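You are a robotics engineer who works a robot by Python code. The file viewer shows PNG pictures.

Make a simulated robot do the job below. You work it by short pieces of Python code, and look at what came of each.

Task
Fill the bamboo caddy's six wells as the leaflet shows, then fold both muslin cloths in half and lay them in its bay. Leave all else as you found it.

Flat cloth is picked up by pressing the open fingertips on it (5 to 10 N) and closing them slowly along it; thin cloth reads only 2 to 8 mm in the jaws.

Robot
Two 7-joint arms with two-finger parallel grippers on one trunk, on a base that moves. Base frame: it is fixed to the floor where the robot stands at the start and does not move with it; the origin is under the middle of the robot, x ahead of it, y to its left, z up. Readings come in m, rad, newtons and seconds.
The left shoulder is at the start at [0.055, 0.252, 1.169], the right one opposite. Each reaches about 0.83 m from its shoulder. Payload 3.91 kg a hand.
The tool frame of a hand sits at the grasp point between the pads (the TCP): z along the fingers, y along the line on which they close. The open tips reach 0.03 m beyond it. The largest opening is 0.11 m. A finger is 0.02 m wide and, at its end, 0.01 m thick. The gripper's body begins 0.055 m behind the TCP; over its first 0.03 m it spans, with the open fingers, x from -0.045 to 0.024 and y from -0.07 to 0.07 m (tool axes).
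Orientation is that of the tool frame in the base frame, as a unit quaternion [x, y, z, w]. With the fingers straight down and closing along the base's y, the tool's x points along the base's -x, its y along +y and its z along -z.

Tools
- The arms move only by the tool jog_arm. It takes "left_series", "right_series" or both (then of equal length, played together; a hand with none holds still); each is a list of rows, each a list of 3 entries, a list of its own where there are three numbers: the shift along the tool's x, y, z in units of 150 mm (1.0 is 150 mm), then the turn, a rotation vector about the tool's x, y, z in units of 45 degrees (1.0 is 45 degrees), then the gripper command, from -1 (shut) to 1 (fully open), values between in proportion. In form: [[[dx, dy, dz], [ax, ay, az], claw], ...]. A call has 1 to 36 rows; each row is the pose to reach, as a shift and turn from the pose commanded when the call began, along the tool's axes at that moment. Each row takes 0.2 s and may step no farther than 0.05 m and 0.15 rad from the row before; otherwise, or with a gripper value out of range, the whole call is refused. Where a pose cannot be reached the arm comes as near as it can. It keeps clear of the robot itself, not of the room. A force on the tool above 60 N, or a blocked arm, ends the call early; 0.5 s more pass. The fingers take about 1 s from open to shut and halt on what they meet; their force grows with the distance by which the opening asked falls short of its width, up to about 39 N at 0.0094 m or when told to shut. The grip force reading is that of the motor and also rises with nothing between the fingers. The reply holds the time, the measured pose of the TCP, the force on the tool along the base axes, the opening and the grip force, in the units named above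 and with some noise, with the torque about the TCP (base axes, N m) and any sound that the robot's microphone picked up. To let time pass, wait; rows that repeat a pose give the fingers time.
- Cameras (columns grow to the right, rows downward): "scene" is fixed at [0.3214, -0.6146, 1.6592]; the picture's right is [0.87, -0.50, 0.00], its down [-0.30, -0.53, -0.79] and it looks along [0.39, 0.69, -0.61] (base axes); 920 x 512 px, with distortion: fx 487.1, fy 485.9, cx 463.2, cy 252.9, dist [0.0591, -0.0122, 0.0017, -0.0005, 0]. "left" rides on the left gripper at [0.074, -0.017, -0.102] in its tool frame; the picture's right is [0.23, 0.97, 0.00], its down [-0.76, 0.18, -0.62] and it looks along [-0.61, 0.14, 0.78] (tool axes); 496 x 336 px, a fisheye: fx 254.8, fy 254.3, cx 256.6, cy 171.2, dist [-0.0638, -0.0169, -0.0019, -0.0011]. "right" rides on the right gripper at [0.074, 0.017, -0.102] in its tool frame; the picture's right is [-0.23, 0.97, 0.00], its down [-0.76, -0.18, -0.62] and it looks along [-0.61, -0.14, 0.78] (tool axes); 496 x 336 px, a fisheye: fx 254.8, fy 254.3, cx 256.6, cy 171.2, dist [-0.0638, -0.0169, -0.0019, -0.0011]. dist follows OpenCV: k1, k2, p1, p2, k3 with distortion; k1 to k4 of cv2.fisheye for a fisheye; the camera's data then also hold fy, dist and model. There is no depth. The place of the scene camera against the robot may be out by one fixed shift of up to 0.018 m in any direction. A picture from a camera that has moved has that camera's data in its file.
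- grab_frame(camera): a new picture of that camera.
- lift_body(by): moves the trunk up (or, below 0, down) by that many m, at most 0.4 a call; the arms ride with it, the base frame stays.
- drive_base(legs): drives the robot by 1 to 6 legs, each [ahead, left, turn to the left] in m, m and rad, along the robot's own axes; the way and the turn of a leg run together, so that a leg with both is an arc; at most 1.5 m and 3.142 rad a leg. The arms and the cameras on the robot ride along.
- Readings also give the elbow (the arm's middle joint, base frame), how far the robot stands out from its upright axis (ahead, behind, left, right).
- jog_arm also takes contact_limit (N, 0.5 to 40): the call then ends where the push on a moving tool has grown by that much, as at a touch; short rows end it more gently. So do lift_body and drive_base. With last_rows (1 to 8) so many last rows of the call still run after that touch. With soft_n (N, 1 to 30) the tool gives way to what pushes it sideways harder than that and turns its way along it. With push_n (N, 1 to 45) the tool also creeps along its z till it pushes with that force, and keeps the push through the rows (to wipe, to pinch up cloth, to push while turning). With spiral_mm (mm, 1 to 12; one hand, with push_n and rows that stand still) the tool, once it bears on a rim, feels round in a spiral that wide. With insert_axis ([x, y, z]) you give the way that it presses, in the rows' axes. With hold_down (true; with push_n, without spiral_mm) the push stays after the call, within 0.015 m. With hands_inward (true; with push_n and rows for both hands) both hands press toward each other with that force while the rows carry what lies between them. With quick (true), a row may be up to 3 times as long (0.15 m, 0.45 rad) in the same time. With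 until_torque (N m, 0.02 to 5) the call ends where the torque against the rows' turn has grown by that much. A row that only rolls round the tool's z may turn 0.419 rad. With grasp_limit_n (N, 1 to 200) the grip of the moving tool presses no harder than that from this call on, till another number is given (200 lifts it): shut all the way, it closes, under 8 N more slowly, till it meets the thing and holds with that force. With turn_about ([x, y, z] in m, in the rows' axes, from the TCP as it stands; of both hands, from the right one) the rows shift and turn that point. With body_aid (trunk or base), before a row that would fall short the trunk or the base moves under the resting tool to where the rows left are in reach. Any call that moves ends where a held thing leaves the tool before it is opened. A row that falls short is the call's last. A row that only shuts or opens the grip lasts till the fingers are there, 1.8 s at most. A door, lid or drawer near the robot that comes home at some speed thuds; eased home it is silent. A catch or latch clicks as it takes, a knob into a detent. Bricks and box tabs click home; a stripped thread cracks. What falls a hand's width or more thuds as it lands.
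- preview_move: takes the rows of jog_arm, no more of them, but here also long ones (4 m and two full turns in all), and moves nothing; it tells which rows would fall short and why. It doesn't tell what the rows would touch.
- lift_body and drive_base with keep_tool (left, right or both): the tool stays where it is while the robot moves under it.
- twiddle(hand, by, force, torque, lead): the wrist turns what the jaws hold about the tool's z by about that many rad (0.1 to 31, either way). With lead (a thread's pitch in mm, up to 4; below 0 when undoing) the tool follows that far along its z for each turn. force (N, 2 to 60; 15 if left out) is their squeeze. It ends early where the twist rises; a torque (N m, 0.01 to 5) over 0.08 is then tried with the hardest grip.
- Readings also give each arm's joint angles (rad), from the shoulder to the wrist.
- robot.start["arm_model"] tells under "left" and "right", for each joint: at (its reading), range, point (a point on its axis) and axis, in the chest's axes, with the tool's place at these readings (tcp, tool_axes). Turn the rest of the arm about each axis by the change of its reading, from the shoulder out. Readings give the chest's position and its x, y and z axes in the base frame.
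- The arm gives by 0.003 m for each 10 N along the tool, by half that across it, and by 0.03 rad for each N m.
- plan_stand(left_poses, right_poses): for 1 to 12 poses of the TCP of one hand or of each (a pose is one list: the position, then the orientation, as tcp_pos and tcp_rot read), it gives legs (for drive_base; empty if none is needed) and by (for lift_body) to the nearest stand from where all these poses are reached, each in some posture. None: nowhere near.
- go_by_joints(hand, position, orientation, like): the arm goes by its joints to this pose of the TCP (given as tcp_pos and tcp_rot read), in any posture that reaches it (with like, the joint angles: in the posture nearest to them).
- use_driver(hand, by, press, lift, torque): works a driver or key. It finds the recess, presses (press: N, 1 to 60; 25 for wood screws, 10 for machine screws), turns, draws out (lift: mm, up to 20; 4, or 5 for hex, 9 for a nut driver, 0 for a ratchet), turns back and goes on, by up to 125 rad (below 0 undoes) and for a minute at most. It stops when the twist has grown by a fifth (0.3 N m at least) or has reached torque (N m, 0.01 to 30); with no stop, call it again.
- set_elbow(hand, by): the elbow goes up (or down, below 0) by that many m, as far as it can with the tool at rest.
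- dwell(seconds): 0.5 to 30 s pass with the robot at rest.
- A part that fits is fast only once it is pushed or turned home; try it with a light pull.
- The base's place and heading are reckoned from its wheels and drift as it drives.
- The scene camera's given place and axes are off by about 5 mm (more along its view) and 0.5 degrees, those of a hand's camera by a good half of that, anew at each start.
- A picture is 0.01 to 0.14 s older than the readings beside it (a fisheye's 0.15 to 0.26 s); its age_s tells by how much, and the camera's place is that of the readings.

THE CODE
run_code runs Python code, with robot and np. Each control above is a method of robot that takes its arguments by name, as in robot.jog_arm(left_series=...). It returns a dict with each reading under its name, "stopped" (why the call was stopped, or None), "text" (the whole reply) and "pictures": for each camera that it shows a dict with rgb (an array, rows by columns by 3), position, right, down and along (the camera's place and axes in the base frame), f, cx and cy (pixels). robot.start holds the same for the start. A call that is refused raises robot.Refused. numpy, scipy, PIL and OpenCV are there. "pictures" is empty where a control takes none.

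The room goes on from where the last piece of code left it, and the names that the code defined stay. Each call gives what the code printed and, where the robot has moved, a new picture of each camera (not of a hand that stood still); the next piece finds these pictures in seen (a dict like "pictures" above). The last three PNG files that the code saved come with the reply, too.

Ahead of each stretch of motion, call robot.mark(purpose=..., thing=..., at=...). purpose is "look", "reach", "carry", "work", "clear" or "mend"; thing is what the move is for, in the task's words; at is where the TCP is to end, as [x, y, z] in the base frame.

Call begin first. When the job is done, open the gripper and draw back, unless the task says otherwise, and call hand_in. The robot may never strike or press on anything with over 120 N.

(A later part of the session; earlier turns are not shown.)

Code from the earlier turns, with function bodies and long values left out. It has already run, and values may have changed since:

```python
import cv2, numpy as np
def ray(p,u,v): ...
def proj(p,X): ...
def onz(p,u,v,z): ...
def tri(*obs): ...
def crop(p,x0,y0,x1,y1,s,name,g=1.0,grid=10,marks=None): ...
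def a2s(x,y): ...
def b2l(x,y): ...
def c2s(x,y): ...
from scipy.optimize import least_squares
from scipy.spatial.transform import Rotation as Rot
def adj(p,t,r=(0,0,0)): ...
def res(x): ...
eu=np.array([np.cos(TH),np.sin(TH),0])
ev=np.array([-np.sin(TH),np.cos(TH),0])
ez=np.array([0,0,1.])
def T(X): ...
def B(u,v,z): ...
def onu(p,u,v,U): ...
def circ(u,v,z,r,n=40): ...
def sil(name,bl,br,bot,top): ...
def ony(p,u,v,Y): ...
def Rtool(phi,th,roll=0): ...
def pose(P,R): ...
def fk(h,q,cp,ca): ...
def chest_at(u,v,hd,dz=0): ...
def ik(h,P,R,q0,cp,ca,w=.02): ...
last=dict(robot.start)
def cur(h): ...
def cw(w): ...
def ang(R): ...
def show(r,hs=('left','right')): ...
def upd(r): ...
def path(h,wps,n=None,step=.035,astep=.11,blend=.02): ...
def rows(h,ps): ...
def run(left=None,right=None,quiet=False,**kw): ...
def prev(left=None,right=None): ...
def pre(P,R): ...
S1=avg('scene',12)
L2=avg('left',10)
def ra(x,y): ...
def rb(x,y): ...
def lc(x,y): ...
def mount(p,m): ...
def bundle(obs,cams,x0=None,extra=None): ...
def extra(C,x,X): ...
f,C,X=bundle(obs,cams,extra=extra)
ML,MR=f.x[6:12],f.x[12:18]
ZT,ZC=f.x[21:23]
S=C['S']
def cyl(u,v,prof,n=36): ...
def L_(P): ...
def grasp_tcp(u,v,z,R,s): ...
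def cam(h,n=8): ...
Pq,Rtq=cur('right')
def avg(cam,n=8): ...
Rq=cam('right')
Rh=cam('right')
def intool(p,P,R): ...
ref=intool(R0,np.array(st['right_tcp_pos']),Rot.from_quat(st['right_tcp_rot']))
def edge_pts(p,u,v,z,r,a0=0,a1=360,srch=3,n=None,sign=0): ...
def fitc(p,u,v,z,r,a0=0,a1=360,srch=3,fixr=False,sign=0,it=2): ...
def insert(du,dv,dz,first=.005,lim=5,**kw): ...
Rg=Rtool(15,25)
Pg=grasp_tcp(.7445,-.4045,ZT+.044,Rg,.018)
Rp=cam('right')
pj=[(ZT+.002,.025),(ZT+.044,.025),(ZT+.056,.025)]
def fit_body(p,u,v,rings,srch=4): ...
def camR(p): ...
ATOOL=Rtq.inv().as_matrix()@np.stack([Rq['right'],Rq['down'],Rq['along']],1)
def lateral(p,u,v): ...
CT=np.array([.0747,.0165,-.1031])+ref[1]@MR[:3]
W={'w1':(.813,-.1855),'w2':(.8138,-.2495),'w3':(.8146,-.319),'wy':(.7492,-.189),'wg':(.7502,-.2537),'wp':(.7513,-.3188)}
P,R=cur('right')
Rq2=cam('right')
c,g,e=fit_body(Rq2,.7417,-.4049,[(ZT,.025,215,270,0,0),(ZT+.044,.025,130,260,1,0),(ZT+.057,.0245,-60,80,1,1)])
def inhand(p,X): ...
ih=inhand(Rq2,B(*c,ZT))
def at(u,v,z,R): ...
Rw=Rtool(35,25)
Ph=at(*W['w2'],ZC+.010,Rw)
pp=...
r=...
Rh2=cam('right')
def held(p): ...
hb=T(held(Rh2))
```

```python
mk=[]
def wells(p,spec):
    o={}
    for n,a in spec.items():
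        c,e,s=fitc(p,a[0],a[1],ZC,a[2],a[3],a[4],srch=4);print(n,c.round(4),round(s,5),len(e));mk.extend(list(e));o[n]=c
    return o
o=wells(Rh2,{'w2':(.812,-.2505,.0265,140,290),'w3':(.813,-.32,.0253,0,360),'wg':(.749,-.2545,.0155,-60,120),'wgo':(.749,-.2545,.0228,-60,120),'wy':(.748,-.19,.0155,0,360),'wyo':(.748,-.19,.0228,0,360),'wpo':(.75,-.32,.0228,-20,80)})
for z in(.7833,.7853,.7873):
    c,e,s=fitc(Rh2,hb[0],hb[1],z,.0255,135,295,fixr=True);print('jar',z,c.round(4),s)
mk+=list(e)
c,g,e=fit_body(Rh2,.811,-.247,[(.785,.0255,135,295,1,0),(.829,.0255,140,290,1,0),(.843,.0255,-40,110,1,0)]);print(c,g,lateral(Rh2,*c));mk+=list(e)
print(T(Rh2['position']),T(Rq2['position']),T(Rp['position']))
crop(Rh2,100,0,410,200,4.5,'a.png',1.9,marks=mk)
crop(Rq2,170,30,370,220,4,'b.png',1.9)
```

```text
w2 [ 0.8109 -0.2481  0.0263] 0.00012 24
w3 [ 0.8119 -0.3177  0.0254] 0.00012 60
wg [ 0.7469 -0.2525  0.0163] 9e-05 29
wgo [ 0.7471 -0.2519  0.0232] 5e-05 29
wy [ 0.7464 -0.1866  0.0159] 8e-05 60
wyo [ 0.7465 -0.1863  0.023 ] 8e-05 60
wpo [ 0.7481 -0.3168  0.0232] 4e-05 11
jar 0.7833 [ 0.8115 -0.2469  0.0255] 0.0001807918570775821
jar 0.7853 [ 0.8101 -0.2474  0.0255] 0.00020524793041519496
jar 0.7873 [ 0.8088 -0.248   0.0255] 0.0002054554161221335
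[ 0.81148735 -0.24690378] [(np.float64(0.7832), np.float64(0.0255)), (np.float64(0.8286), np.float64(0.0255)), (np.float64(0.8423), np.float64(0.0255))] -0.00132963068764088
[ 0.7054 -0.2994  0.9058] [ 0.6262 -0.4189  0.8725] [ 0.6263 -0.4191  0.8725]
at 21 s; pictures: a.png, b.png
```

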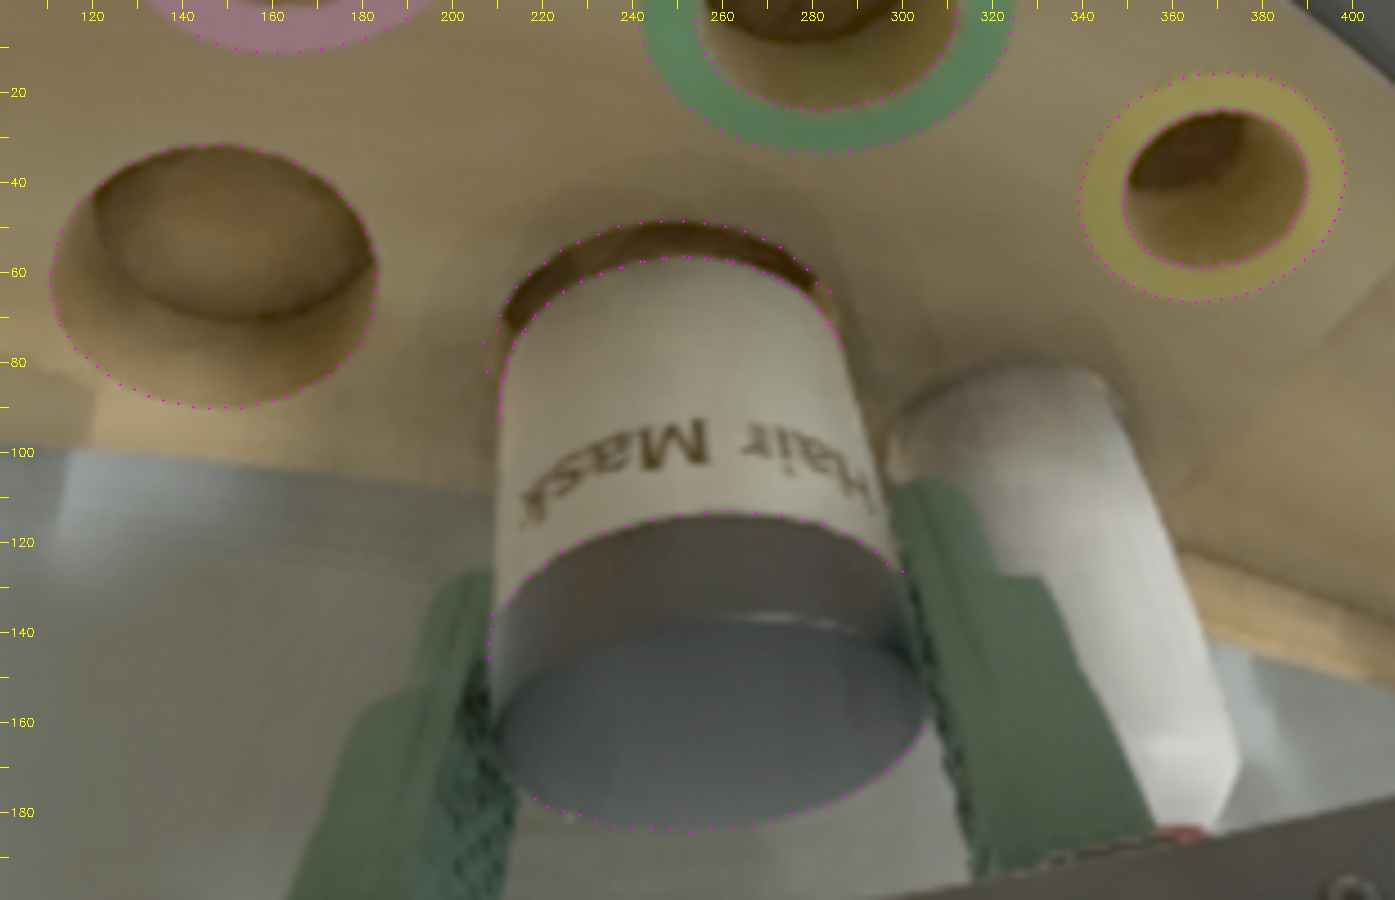

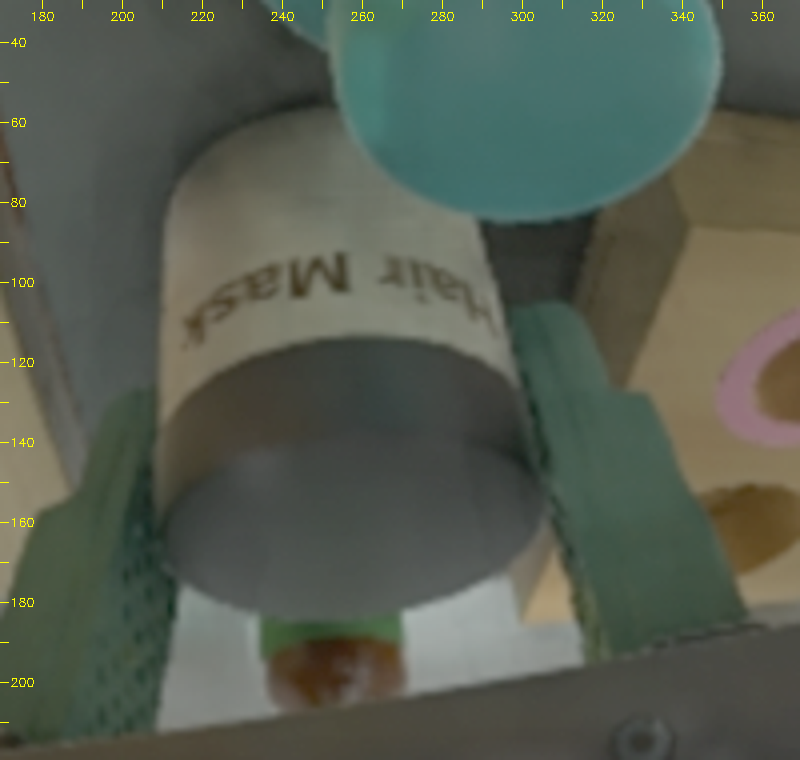

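```python
import time
time.sleep(.5)
g=robot.grab_frame(camera='right');print(g['text'],g['taken'],g['pictures']['right']['age_s'])
Rh3=cam('right');print(np.abs(Rh3['rgb'].astype(int)-Rh2['rgb']).mean(),T(Rh3['position']))
r=upd(robot.dwell(seconds=.5));show(r,['right'])
Rh3=cam('right');print(np.abs(Rh3['rgb'].astype(int)-Rh2['rgb']).mean(),T(Rh3['position']))
o=wells(Rh3,{'w2':(.811,-.248,.0265,140,290),'w3':(.812,-.318,.0253,0,360),'wgo':(.747,-.252,.0228,-60,120),'wyo':(.7465,-.1865,.0228,0,360),'wpo':(.748,-.317,.0228,-20,80)})
c,g,e=fit_body(Rh3,.811,-.247,[(.785,.0255,135,295,1,0),(.829,.0255,140,290,1,0),(.843,.0255,-40,110,1,0)]);print(c,g,lateral(Rh3,*c),T(held(Rh3)))
```

```text
taken  0.223
2.0894317236303124 [ 0.7054 -0.2994  0.9058]
t 21.1 stopped None
right [ 0.8068 -0.252   0.8431] [34.8 24.9  0. ] F [ 0.1 -0.4 -1.5] w 0.0507 g 19.0 q [ 1.48  0.33 -1.03  0.96  1.03 -1.15 -0.12] elb [ 0.46 -0.42  1.03]
2.1977026529697903 [ 0.7054 -0.2993  0.9057]
w2 [ 0.8105 -0.2478  0.0259] 0.00011 25
w3 [ 0.8121 -0.3175  0.0255] 0.0001 60
wgo [ 0.7473 -0.2512  0.0231] 5e-05 29
wyo [ 0.7464 -0.1855  0.0231] 9e-05 60
wpo [ 0.7477 -0.3167  0.0237] 5e-05 11
[ 0.8113795  -0.24673998] [(np.float64(0.7831), np.float64(0.0255)), (np.float64(0.8285), np.float64(0.0255)), (np.float64(0.8422), np.float64(0.0255))] -0.001258787005749433 [ 0.8104 -0.2458  0.7831]
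at 21 s; pictures: scene
```

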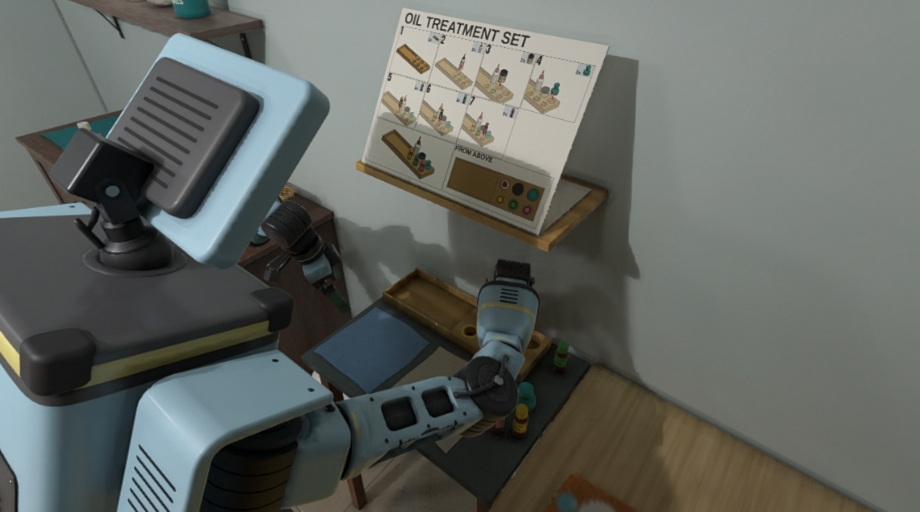

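```python
r=insert(.0003,-.0012,.031,first=.003)
Ri=cam('right');print(T(held(Ri)));crop(Ri,150,0,370,200,4,'a.png',1.9)
```

```text
t 23.4 stopped stopped in row 7 (right hand): the force on the tool changed by as much as was asked; the commanded pose now lies on the row's line, as far along as the tool got
right [ 0.8098 -0.2504  0.8175] [34.7 24.9  0. ] F [-0.4 -0.1 -0.1] w 0.0507 g 18.9 q [ 1.46  0.3  -1.02  0.88  1.03 -1.09 -0.16] elb [ 0.46 -0.41  1.02]
  > right joints allow a turn about the tool's z of: [3.84, -2.793]
  > stopped in row 7 (right hand): the force on the tool changed by as much as was asked; the commanded pose now lies on the row's line, as far along as the tool got
sank 0.0256
[ 0.8132 -0.2456  0.7573]
at 23 s; pictures: scene, right, a.png
```

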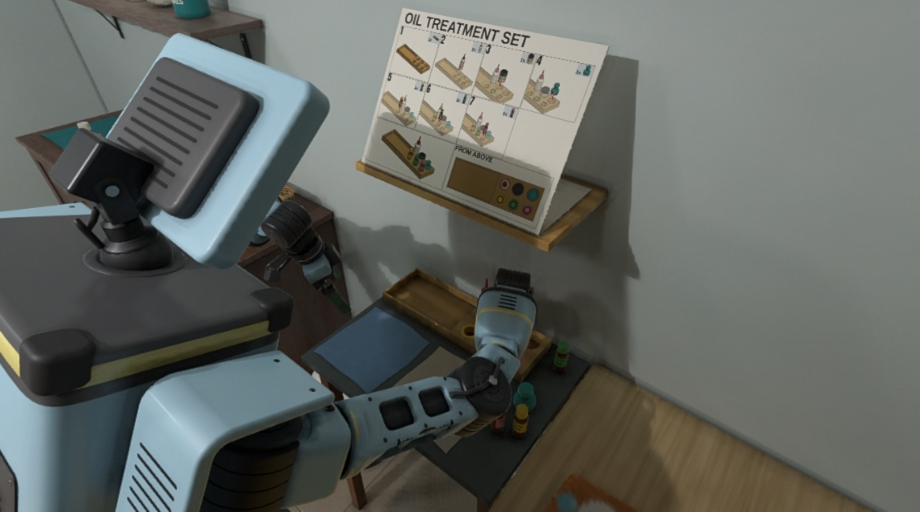

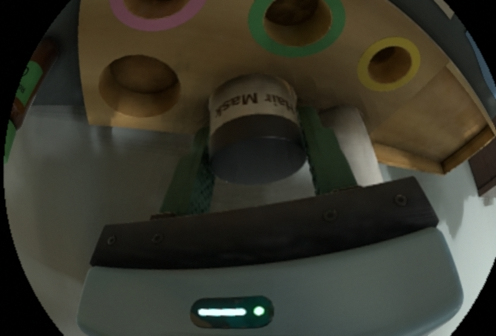

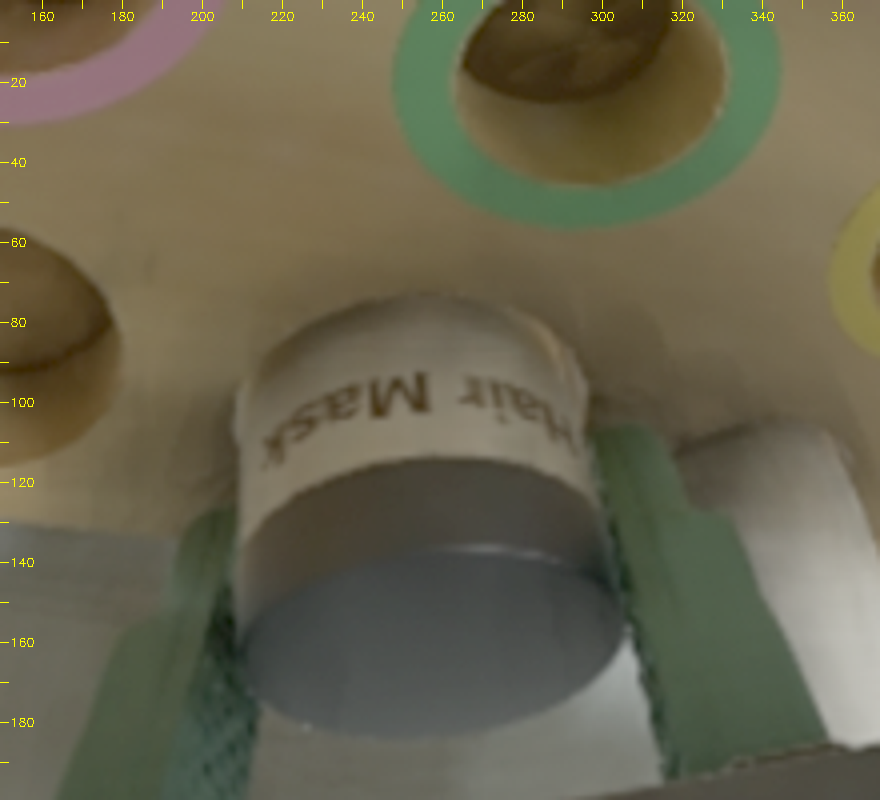

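```python
pt=[(ZT,.02),(ZT+.012,.024),(ZT+.024,.024),(ZT+.042,.015),(ZT+.056,.015)]
M=cyl(.672,-.3957,pt,24)
crop(L2,75,125,115,175,16,'a.png',1.7,marks=proj(C['L2'],M))
crop(S1,500,370,550,420,14,'b.png',1.7,marks=proj(S,M))
crop(Rq2,200,0,370,110,6,'c.png',1.9,marks=proj(Rq2,M))
```

```text
at 23 s; pictures: a.png, b.png, c.png
```

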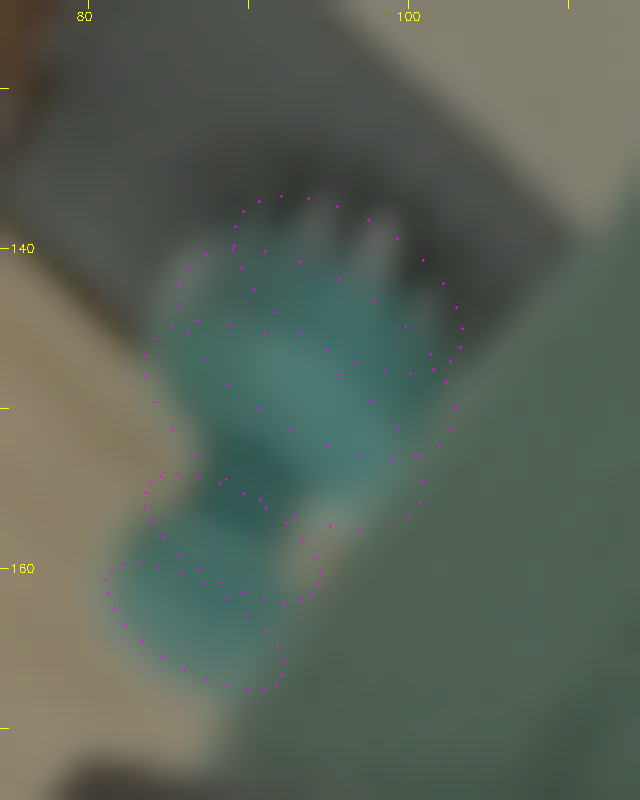

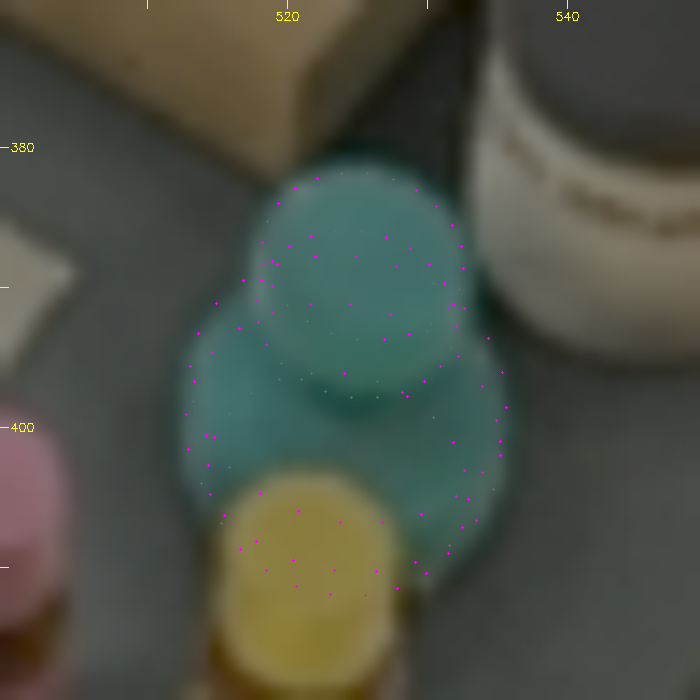

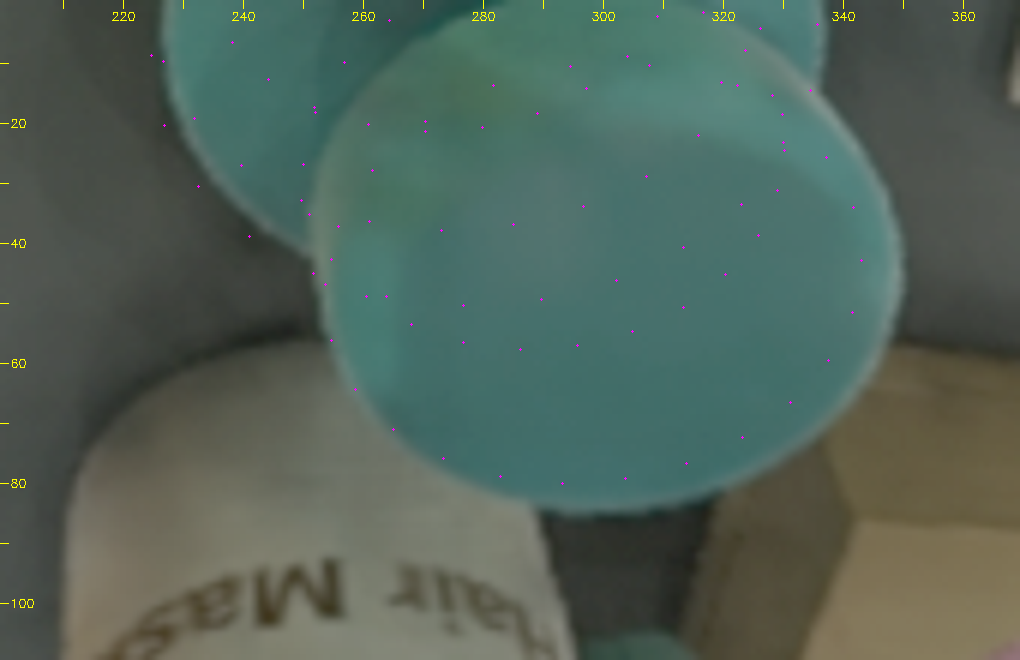

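```python
P,R=cur('right');Pc=P-R.apply([0,0,.05])
robot.mark(purpose='clear',thing='jar',at=L_(Pc))
r=run(right=[(P,R,cw(.06))],quiet=True)
Rg=Rtool(15,25);Pg=grasp_tcp(.6715,-.3945,ZT+.0495,Rg,.02)
robot.mark(purpose='reach',thing='scalp massager',at=L_(Pg))
pp=path('right',[(Pc,R,.06),(B(.74,-.33,.875),Rtool(26,25),.056),(Pg+ez*.048,Rg,.05),(Pg,Rg,.05)],step=.03,blend=.015)
prev(right=pp);r=run(right=pp)
Rp=cam('right')
c,g,e=fit_body(Rp,.6715,-.3945,[(ZT+.056,.016,-70,100,0,1),(ZT+.012,.024,130,260,1,1)]);print(c,g,lateral(Rp,*c),T(Rp['position']),T(CT*0+camR(Rp).apply(-CT)+Rp['position']))
crop(Rp,170,30,370,220,5,'a.png',1.9,marks=e)
```

```text
every row is in reach
t 27.1 stopped None
right [ 0.6643 -0.3981  0.8374] [14.8 27.1 -2.2] F [-6.4  0.1 40.9] w 0.0507 g 0.0 q [ 1.12  0.91 -0.92  1.77  0.85 -1.18  0.46] elb [ 0.33 -0.59  1.01]
  > right joints allow a turn about the tool's z of: [3.665, -3.665]
[ 0.66833856 -0.3935399 ] [(np.float64(0.8056), np.float64(0.0175)), (np.float64(0.7676), np.float64(0.0247))] -0.001321095093001795 [ 0.5507 -0.4065  0.895 ] [ 0.6637 -0.3956  0.8371]
at 27 s; pictures: scene, right, left, a.png
```

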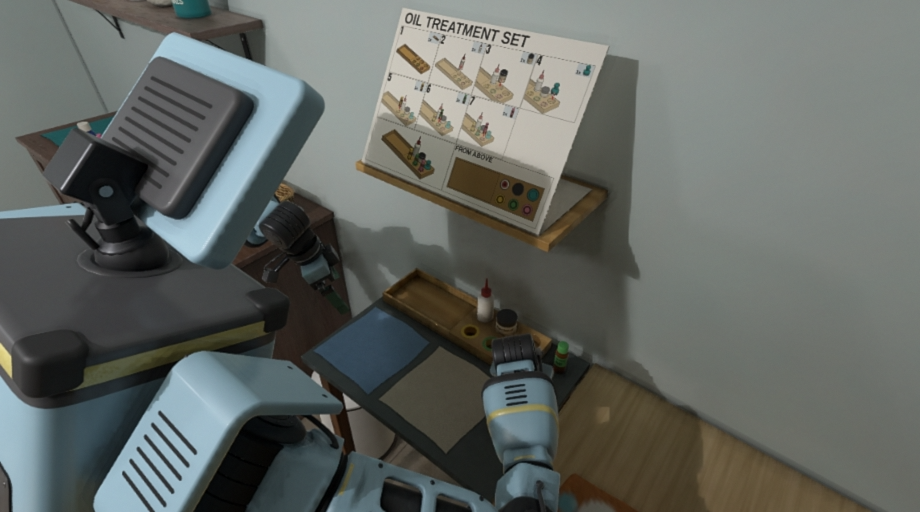

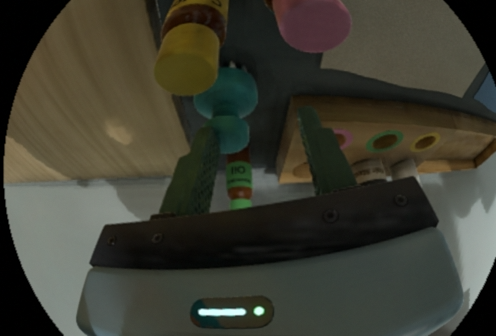

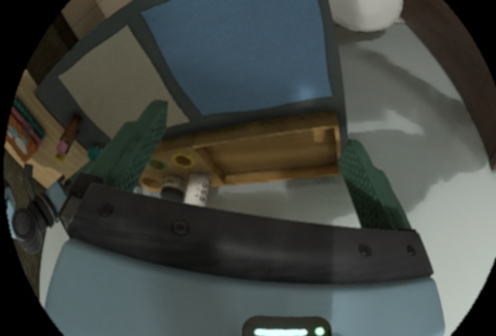

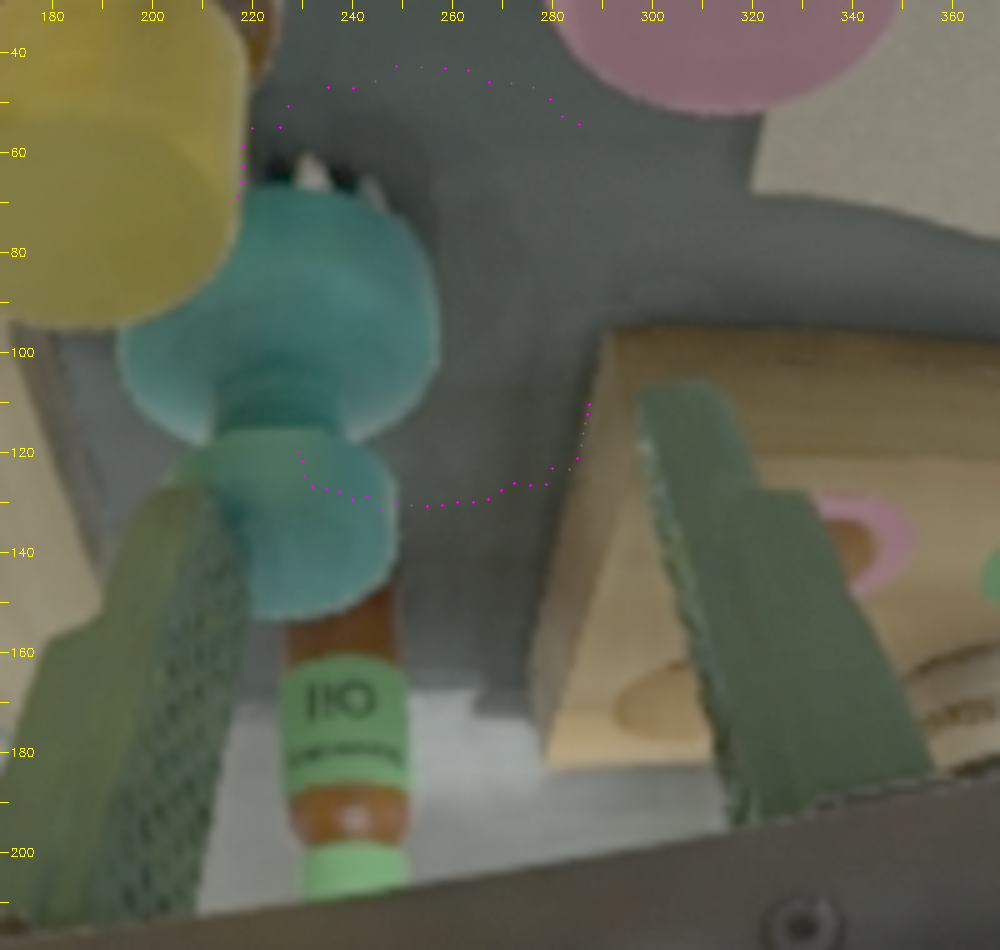

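```python
for k,(x,y,z) in {'teal top':(227,138,.806),'yellow':(186,75,.8316),'pink':(313,29,.8304),'beige fr':(319.5,67.5,ZT),'cad nrb':(290.5,95,ZT),'cad fr':(279,183,ZC),'wp':(335,138.5,ZC),'wg':(384,141,ZC),'wy':(425,141,ZC)}.items(): print(k,T(onz(Rp,x,y,z)))
Sn=avg('scene',8);Ln=cam('left')
crop(Sn,470,270,600,440,6,'a.png',1.7)
crop(Ln,10,60,230,220,6,'b.png',1.7)
crop(Rp,130,0,400,220,4.5,'c.png',1.9,marks=proj(Rp,M))
```

```text
teal top [ 0.6927 -0.4122  0.806 ]
yellow [ 0.6097 -0.423   0.8316]
pink [ 0.591  -0.3829  0.8304]
beige fr [ 0.6787 -0.3402  0.7496]
cad nrb [ 0.7138 -0.3582  0.7496]
cad fr [ 0.8515 -0.353   0.7766]
wp [ 0.7435 -0.3132  0.7766]
wg [ 0.747  -0.253   0.7766]
wy [ 0.7438 -0.189   0.7766]
at 27 s; pictures: a.png, b.png, c.png
```

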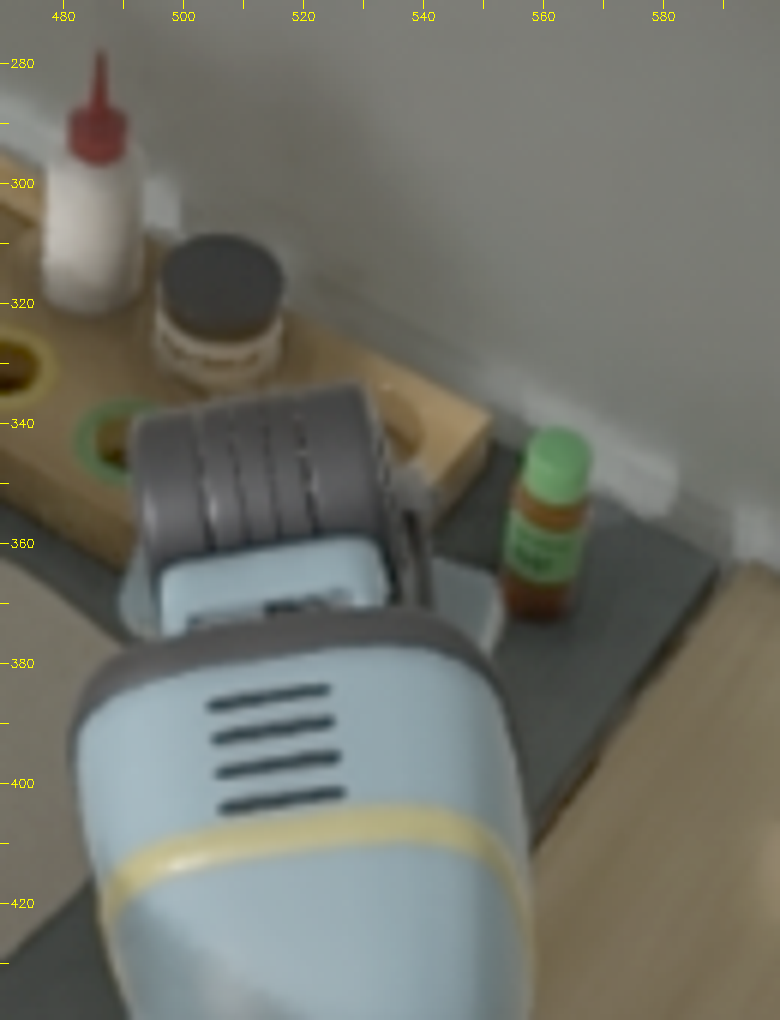

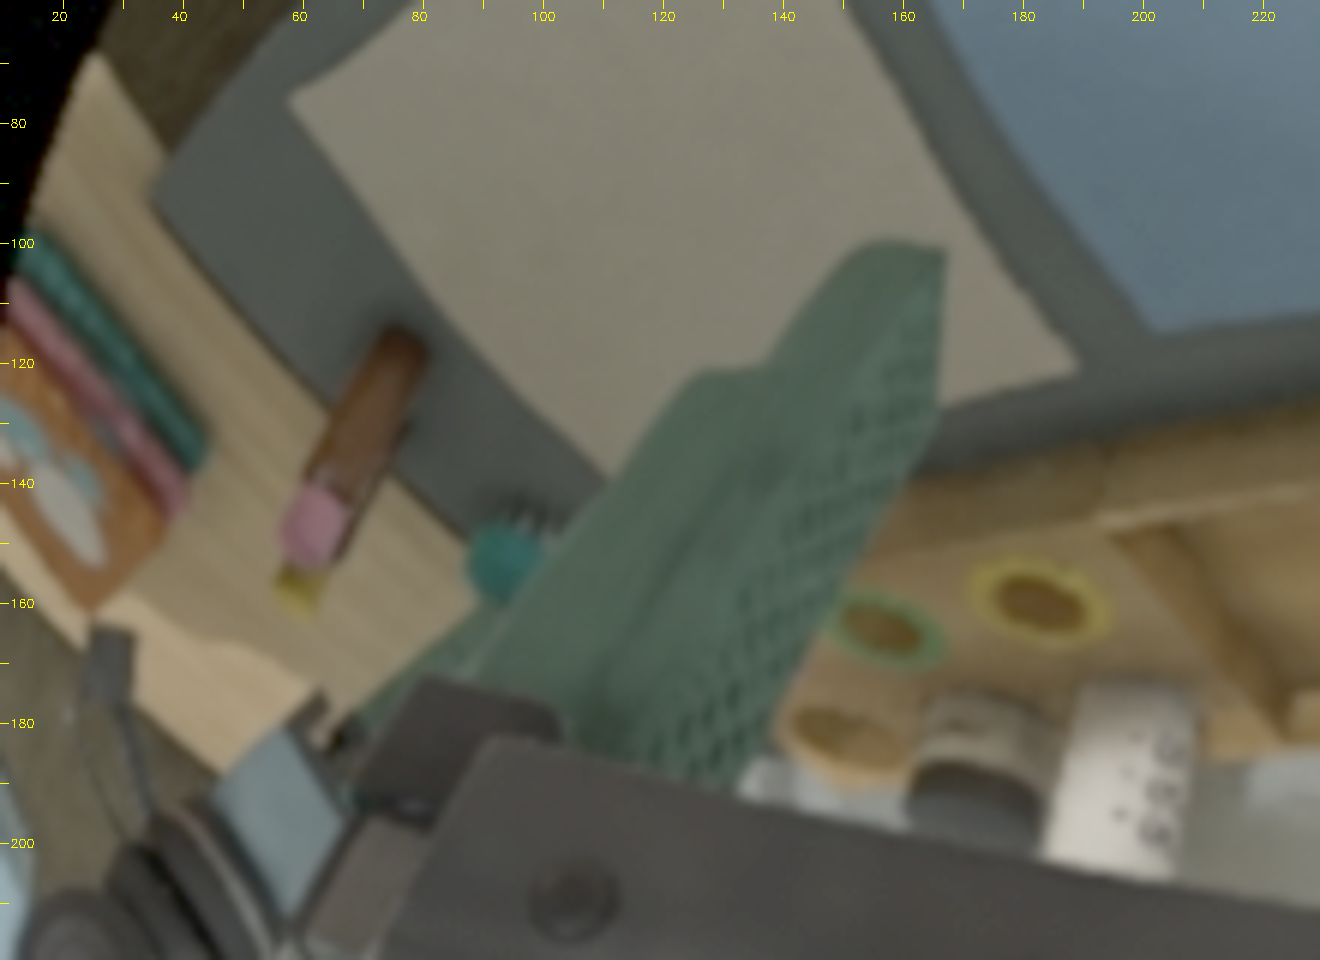

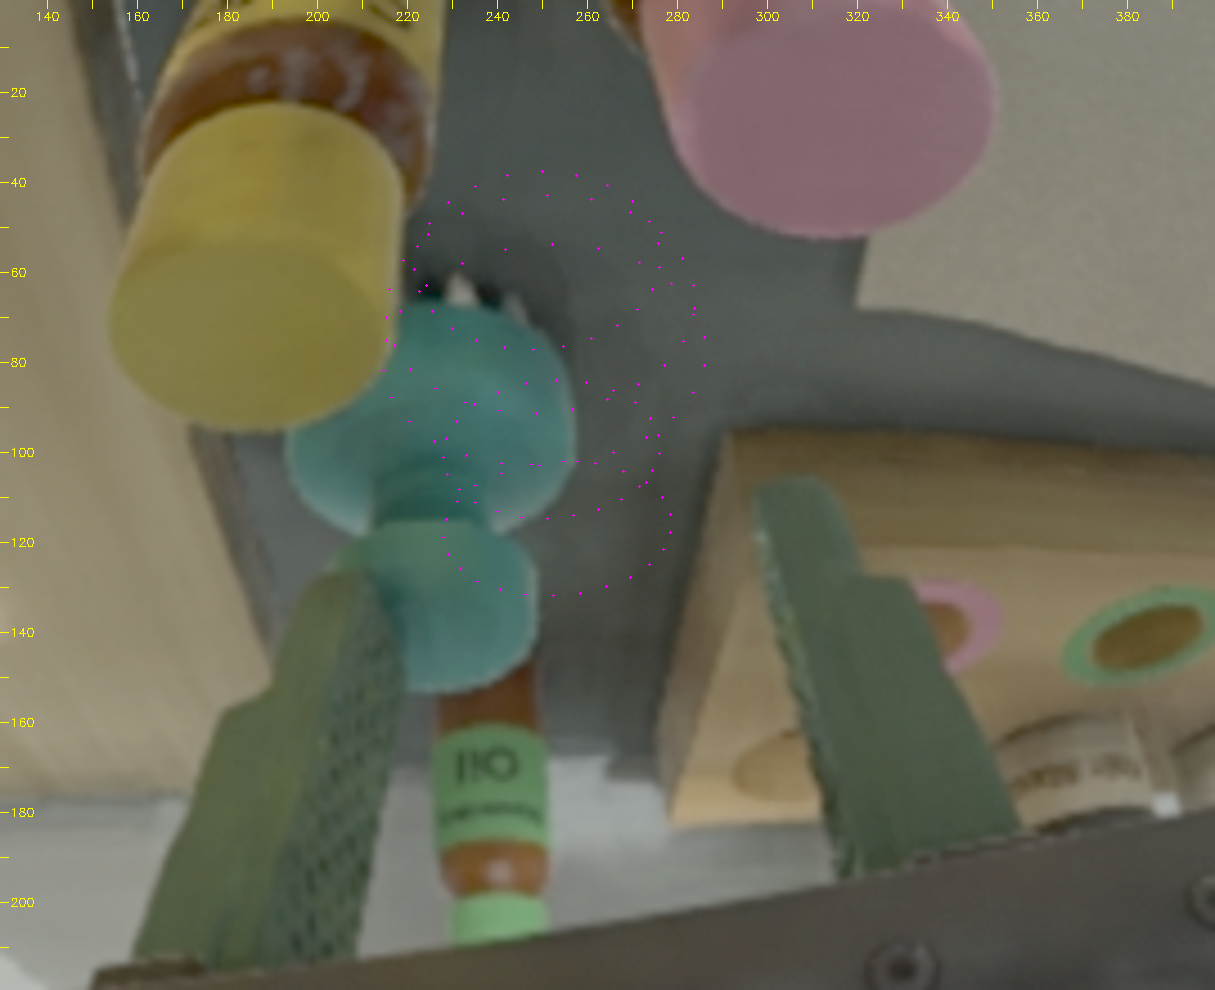

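```python
print([ (T(p[0]).round(3).tolist()) for p in pp])
last['right_tcp_pos']=Pg;last['right_tcp_rot']=Rg.as_quat()
Pg2=grasp_tcp(.6927,-.4122,ZT+.0495,Rg,.02)
robot.mark(purpose='mend',thing='scalp massager',at=L_(Pg2+ez*.038))
r=run(right=path('right',[(Pg+ez*.04,Rg,.05),(Pg2+ez*.04,Rg,.06)],step=.018,blend=.004))
Rp=cam('right')
print(T(Rp['position']))
crop(Rp,130,0,400,220,4.5,'c.png',1.9,marks=proj(Rp,cyl(.6927,-.4122,pt,24)))
```

```text
[[0.807, -0.254, 0.824], [0.8, -0.258, 0.842], [0.79, -0.267, 0.861], [0.775, -0.285, 0.867], [0.759, -0.306, 0.871], [0.743, -0.326, 0.874], [0.725, -0.343, 0.873], [0.705, -0.36, 0.871], [0.686, -0.377, 0.868], [0.668, -0.392, 0.863], [0.663, -0.397, 0.843], [0.663, -0.397, 0.824], [0.663, -0.397, 0.817]]
t 29.1 stopped None
right [ 0.687  -0.4154  0.8566] [15.  25.1 -0.2] F [-0.1  0.4  0.4] w 0.0596 g 0.0 q [ 1.19  0.9  -0.88  1.68  0.97 -1.22  0.36] elb [ 0.34 -0.59  1.03]
  > right joints allow a turn about the tool's z of: [3.84, -3.491]
[ 0.5737 -0.426   0.9171]
at 29 s; pictures: scene, right, left, c.png
```

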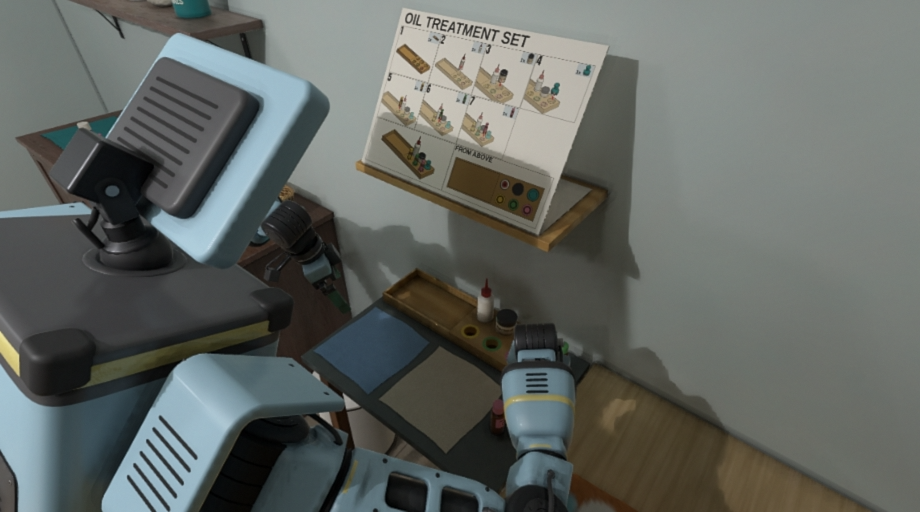

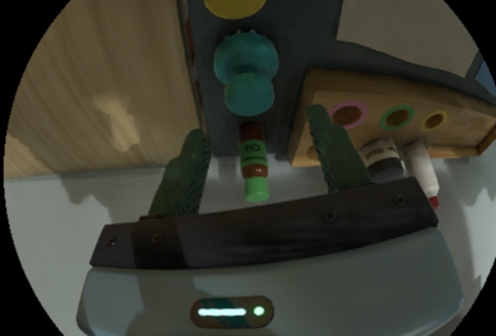

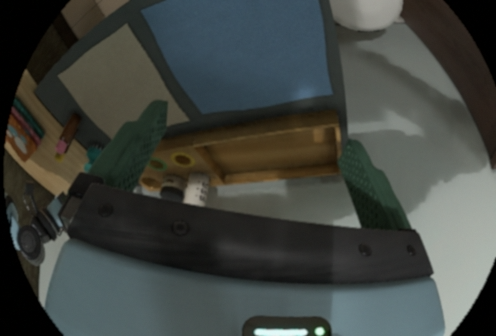

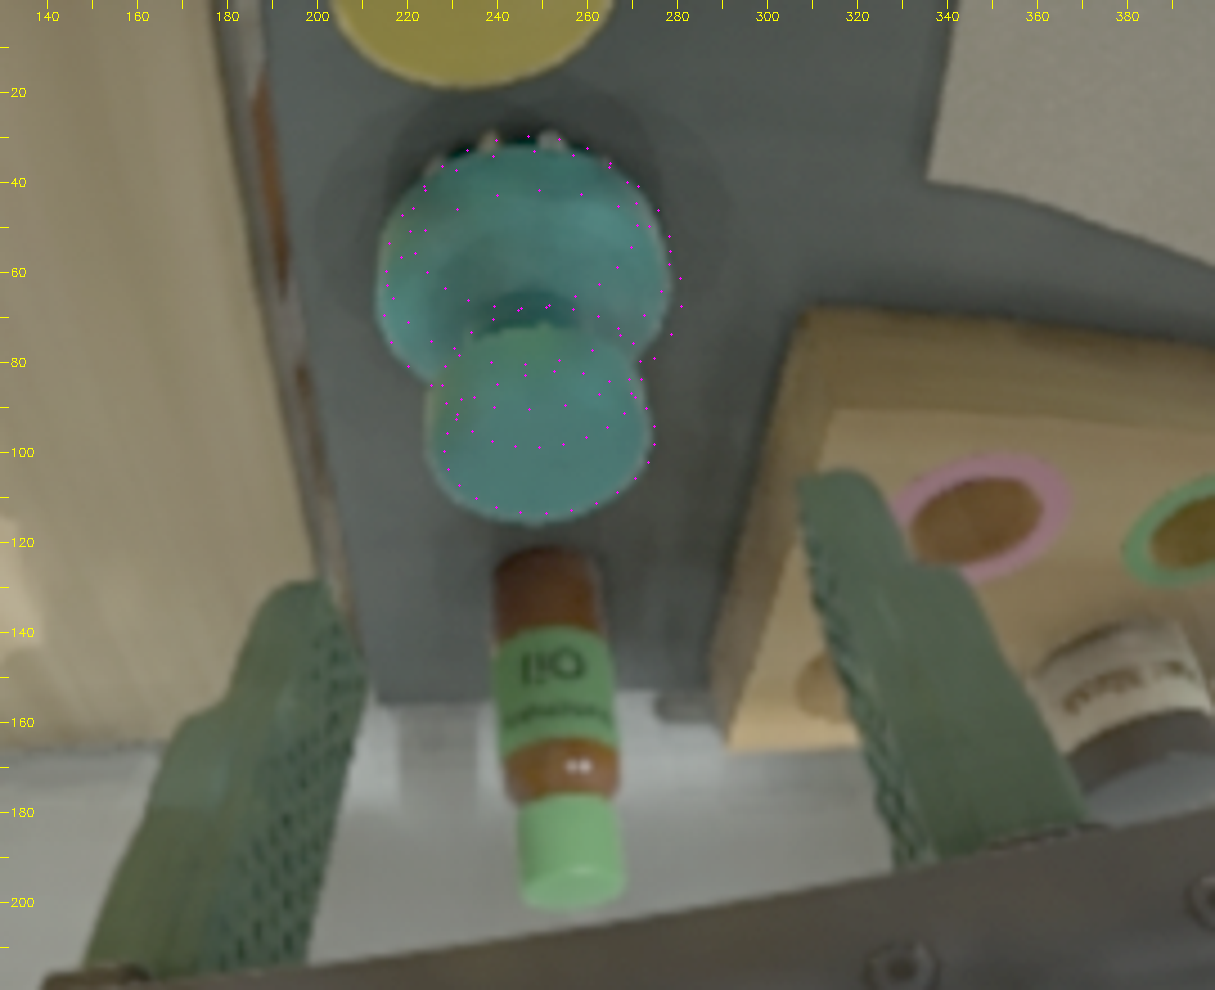

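```python
c,g,e=fit_body(Rp,.6927,-.413,[(ZT+.056,.016,-70,100,0,1),(ZT+.012,.024,130,260,1,1)]);print(c,g,lateral(Rp,*c))
def tcp_cam(p): return p['position']-camR(p).apply(CT)
P,R=cur('right');Pg=grasp_tcp(*c,ZT+.0495,Rg,.02);d=Pg-tcp_cam(Rp);print(T(d))
robot.mark(purpose='reach',thing='scalp massager',at=L_(P+d))
r=run(right=path('right',[(P+d,Rg,.052)],step=.015))
Rp=cam('right')
c,g,e=fit_body(Rp,*c,[(ZT+.056,.016,-70,100,0,1),(ZT+.012,.024,130,260,1,1)]);print(c,g,lateral(Rp,*c))
if abs(lateral(Rp,*c))<.003 and abs(r['right_ft_force'][2])<3:
    P,R=cur('right');r=run(right=[(P,R,-1.)],grasp_limit_n=20)
Rq3=cam('right')
c,g,e=fit_body(Rq3,*c,[(ZT+.056,.016,-50,80,0,1),(ZT+.012,.024,130,260,1,1)]);print(c,g,lateral(Rq3,*c))
crop(Rq3,170,30,370,220,5,'a.png',1.9,marks=e)
```

```text
[ 0.69389549 -0.41364206] [(np.float64(0.8056), np.float64(0.0157)), (np.float64(0.7572), np.float64(0.0239))] -0.002907646764790054
[ 0.0016 -0.0024 -0.0375]
t 30.6 stopped None
right [ 0.6876 -0.4199  0.8192] [15.  25.   0.3] F [ 0.1 -0.2 -0.7] w 0.0529 g 0.0 q [ 1.15  0.88 -0.92  1.61  0.95 -1.13  0.33] elb [ 0.34 -0.58  1.02]
  > right joints allow a turn about the tool's z of: [3.84, -3.491]
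[ 0.70030434 -0.41349173] [(np.float64(0.8056), np.float64(0.0155)), (np.float64(0.7578), np.float64(0.0253))] 0.001009436704323928
t 31.9 stopped None
right [ 0.687  -0.4191  0.8189] [15.  25.   0.3] F [-0.6 -0.1  1.3] w 0.0309 g 18.8 q [ 1.15  0.88 -0.92  1.61  0.95 -1.13  0.33] elb [ 0.34 -0.58  1.02]
  > right joints allow a turn about the tool's z of: [3.84, -3.491]
[ 0.70177725 -0.41493414] [(np.float64(0.8056), np.float64(0.0155)), (np.float64(0.7788), np.float64(0.0349))] -0.0010041692728152522
at 32 s; pictures: scene, right, a.png
```

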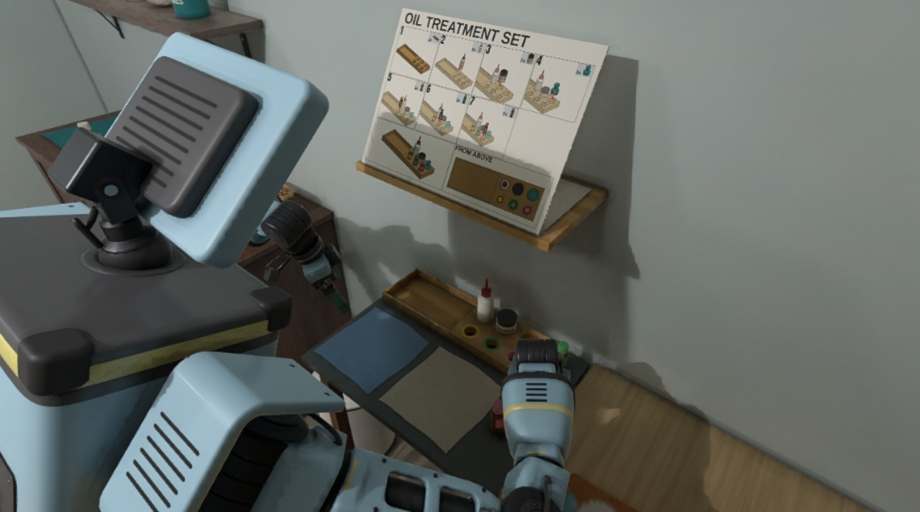

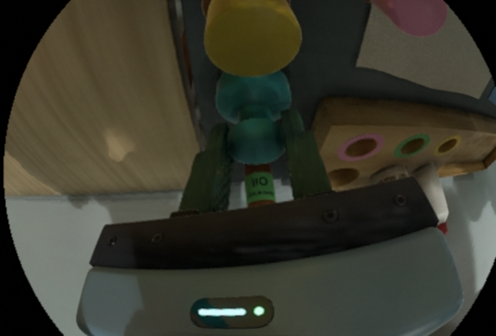

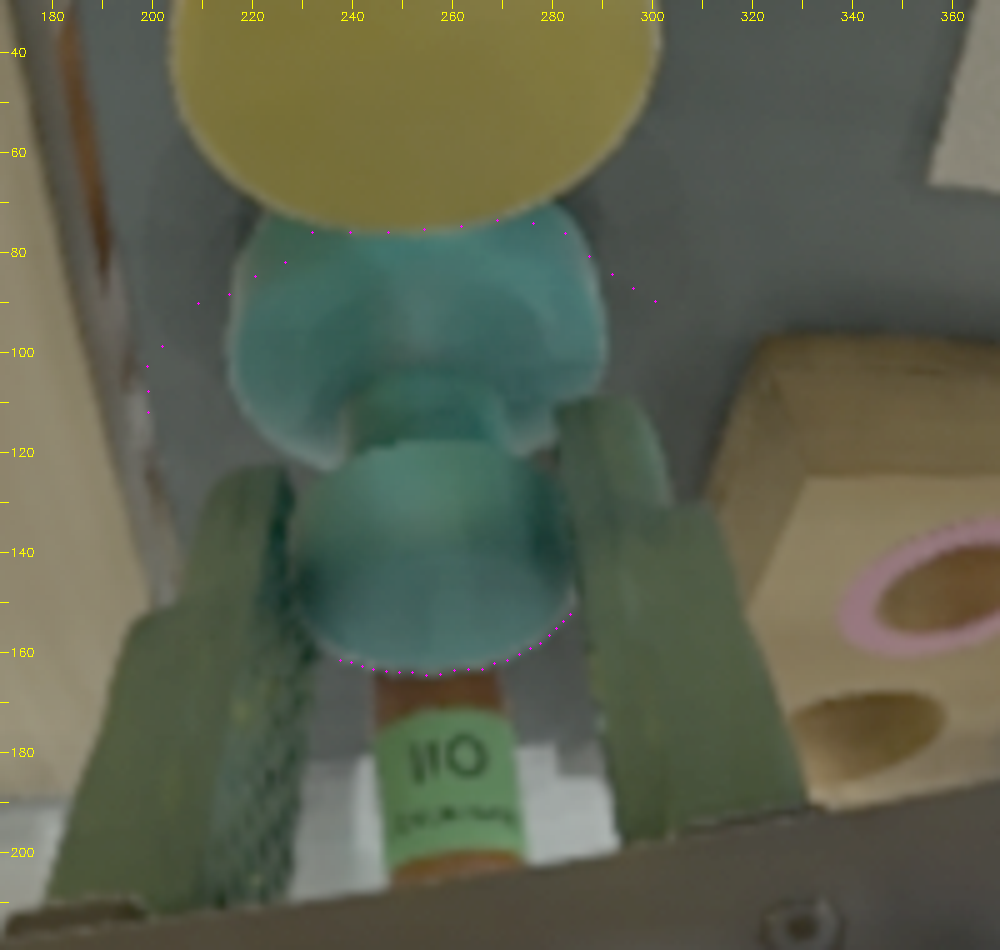

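```python
o=wells(Rq3,{'wpo':(.749,-.317,.0228,0,360),'wgo':(.748,-.252,.0228,0,360)})
ih=inhand(Rq3,B(.7012,-.415,ZT));print(ih)
W['w3']=(.8145,-.3175)
Rw=Rg;Ph=at(*W['w3'],ZC+.012,Rw)
robot.mark(purpose='carry',thing='scalp massager',at=L_(at(*W['w3'],ZC-.02,Rw)))
pp=path('right',[(at(.702,-.415,ZT+.05,Rg),Rg,None),(at(.765,-.345,ZT+.055,Rg),Rg,None),(at(.808,-.32,ZT+.052,Rw),Rw,None),(Ph,Rw,None)],step=.026,blend=.012)
r=run(right=pp)
Rh4=cam('right');hb=T(held(Rh4));print(hb)
mk=[];o=wells(Rh4,{'w3':(.8135,-.3175,.0254,120,270),'wpo':(.749,-.317,.0228,-60,80),'wgo':(.748,-.252,.0228,0,360),'wyo':(.747,-.187,.0228,0,360)})
crop(Rh4,170,10,370,200,6,'a.png',1.9,marks=np.vstack([mk,proj(Rh4,cyl(hb[0],hb[1],[(z-ZT+hb[2],r_) for z,r_ in pt],24))]))
Ln=cam('left');crop(Ln,110,140,220,215,10,'b.png',1.7)
```

```text
wpo [ 0.7516 -0.3152  0.0232] 0.00018 60
wgo [ 0.7497 -0.2504  0.0229] 0.00021 60
[0.01667901 0.         0.068415  ]
t 34.6 stopped None
right [ 0.8003 -0.3192  0.856 ] [15.1 24.9 -0.1] F [ 0.7  0.6 -0.1] w 0.0308 g 18.6 q [ 1.43  0.46 -0.96  1.13  0.88 -1.22  0.24] elb [ 0.44 -0.46  1.02]
  > right joints allow a turn about the tool's z of: [3.491, -3.316]
[ 0.8134 -0.3134  0.7865]
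w3 [ 0.8123 -0.3161  0.025 ] 0.00013 25
wpo [ 0.7493 -0.3151  0.0229] 4e-05 23
wgo [ 0.7481 -0.2505  0.0229] 5e-05 37
wyo [ 0.7474 -0.185   0.0229] 9e-05 60
at 35 s; pictures: scene, right, a.png, b.png
```

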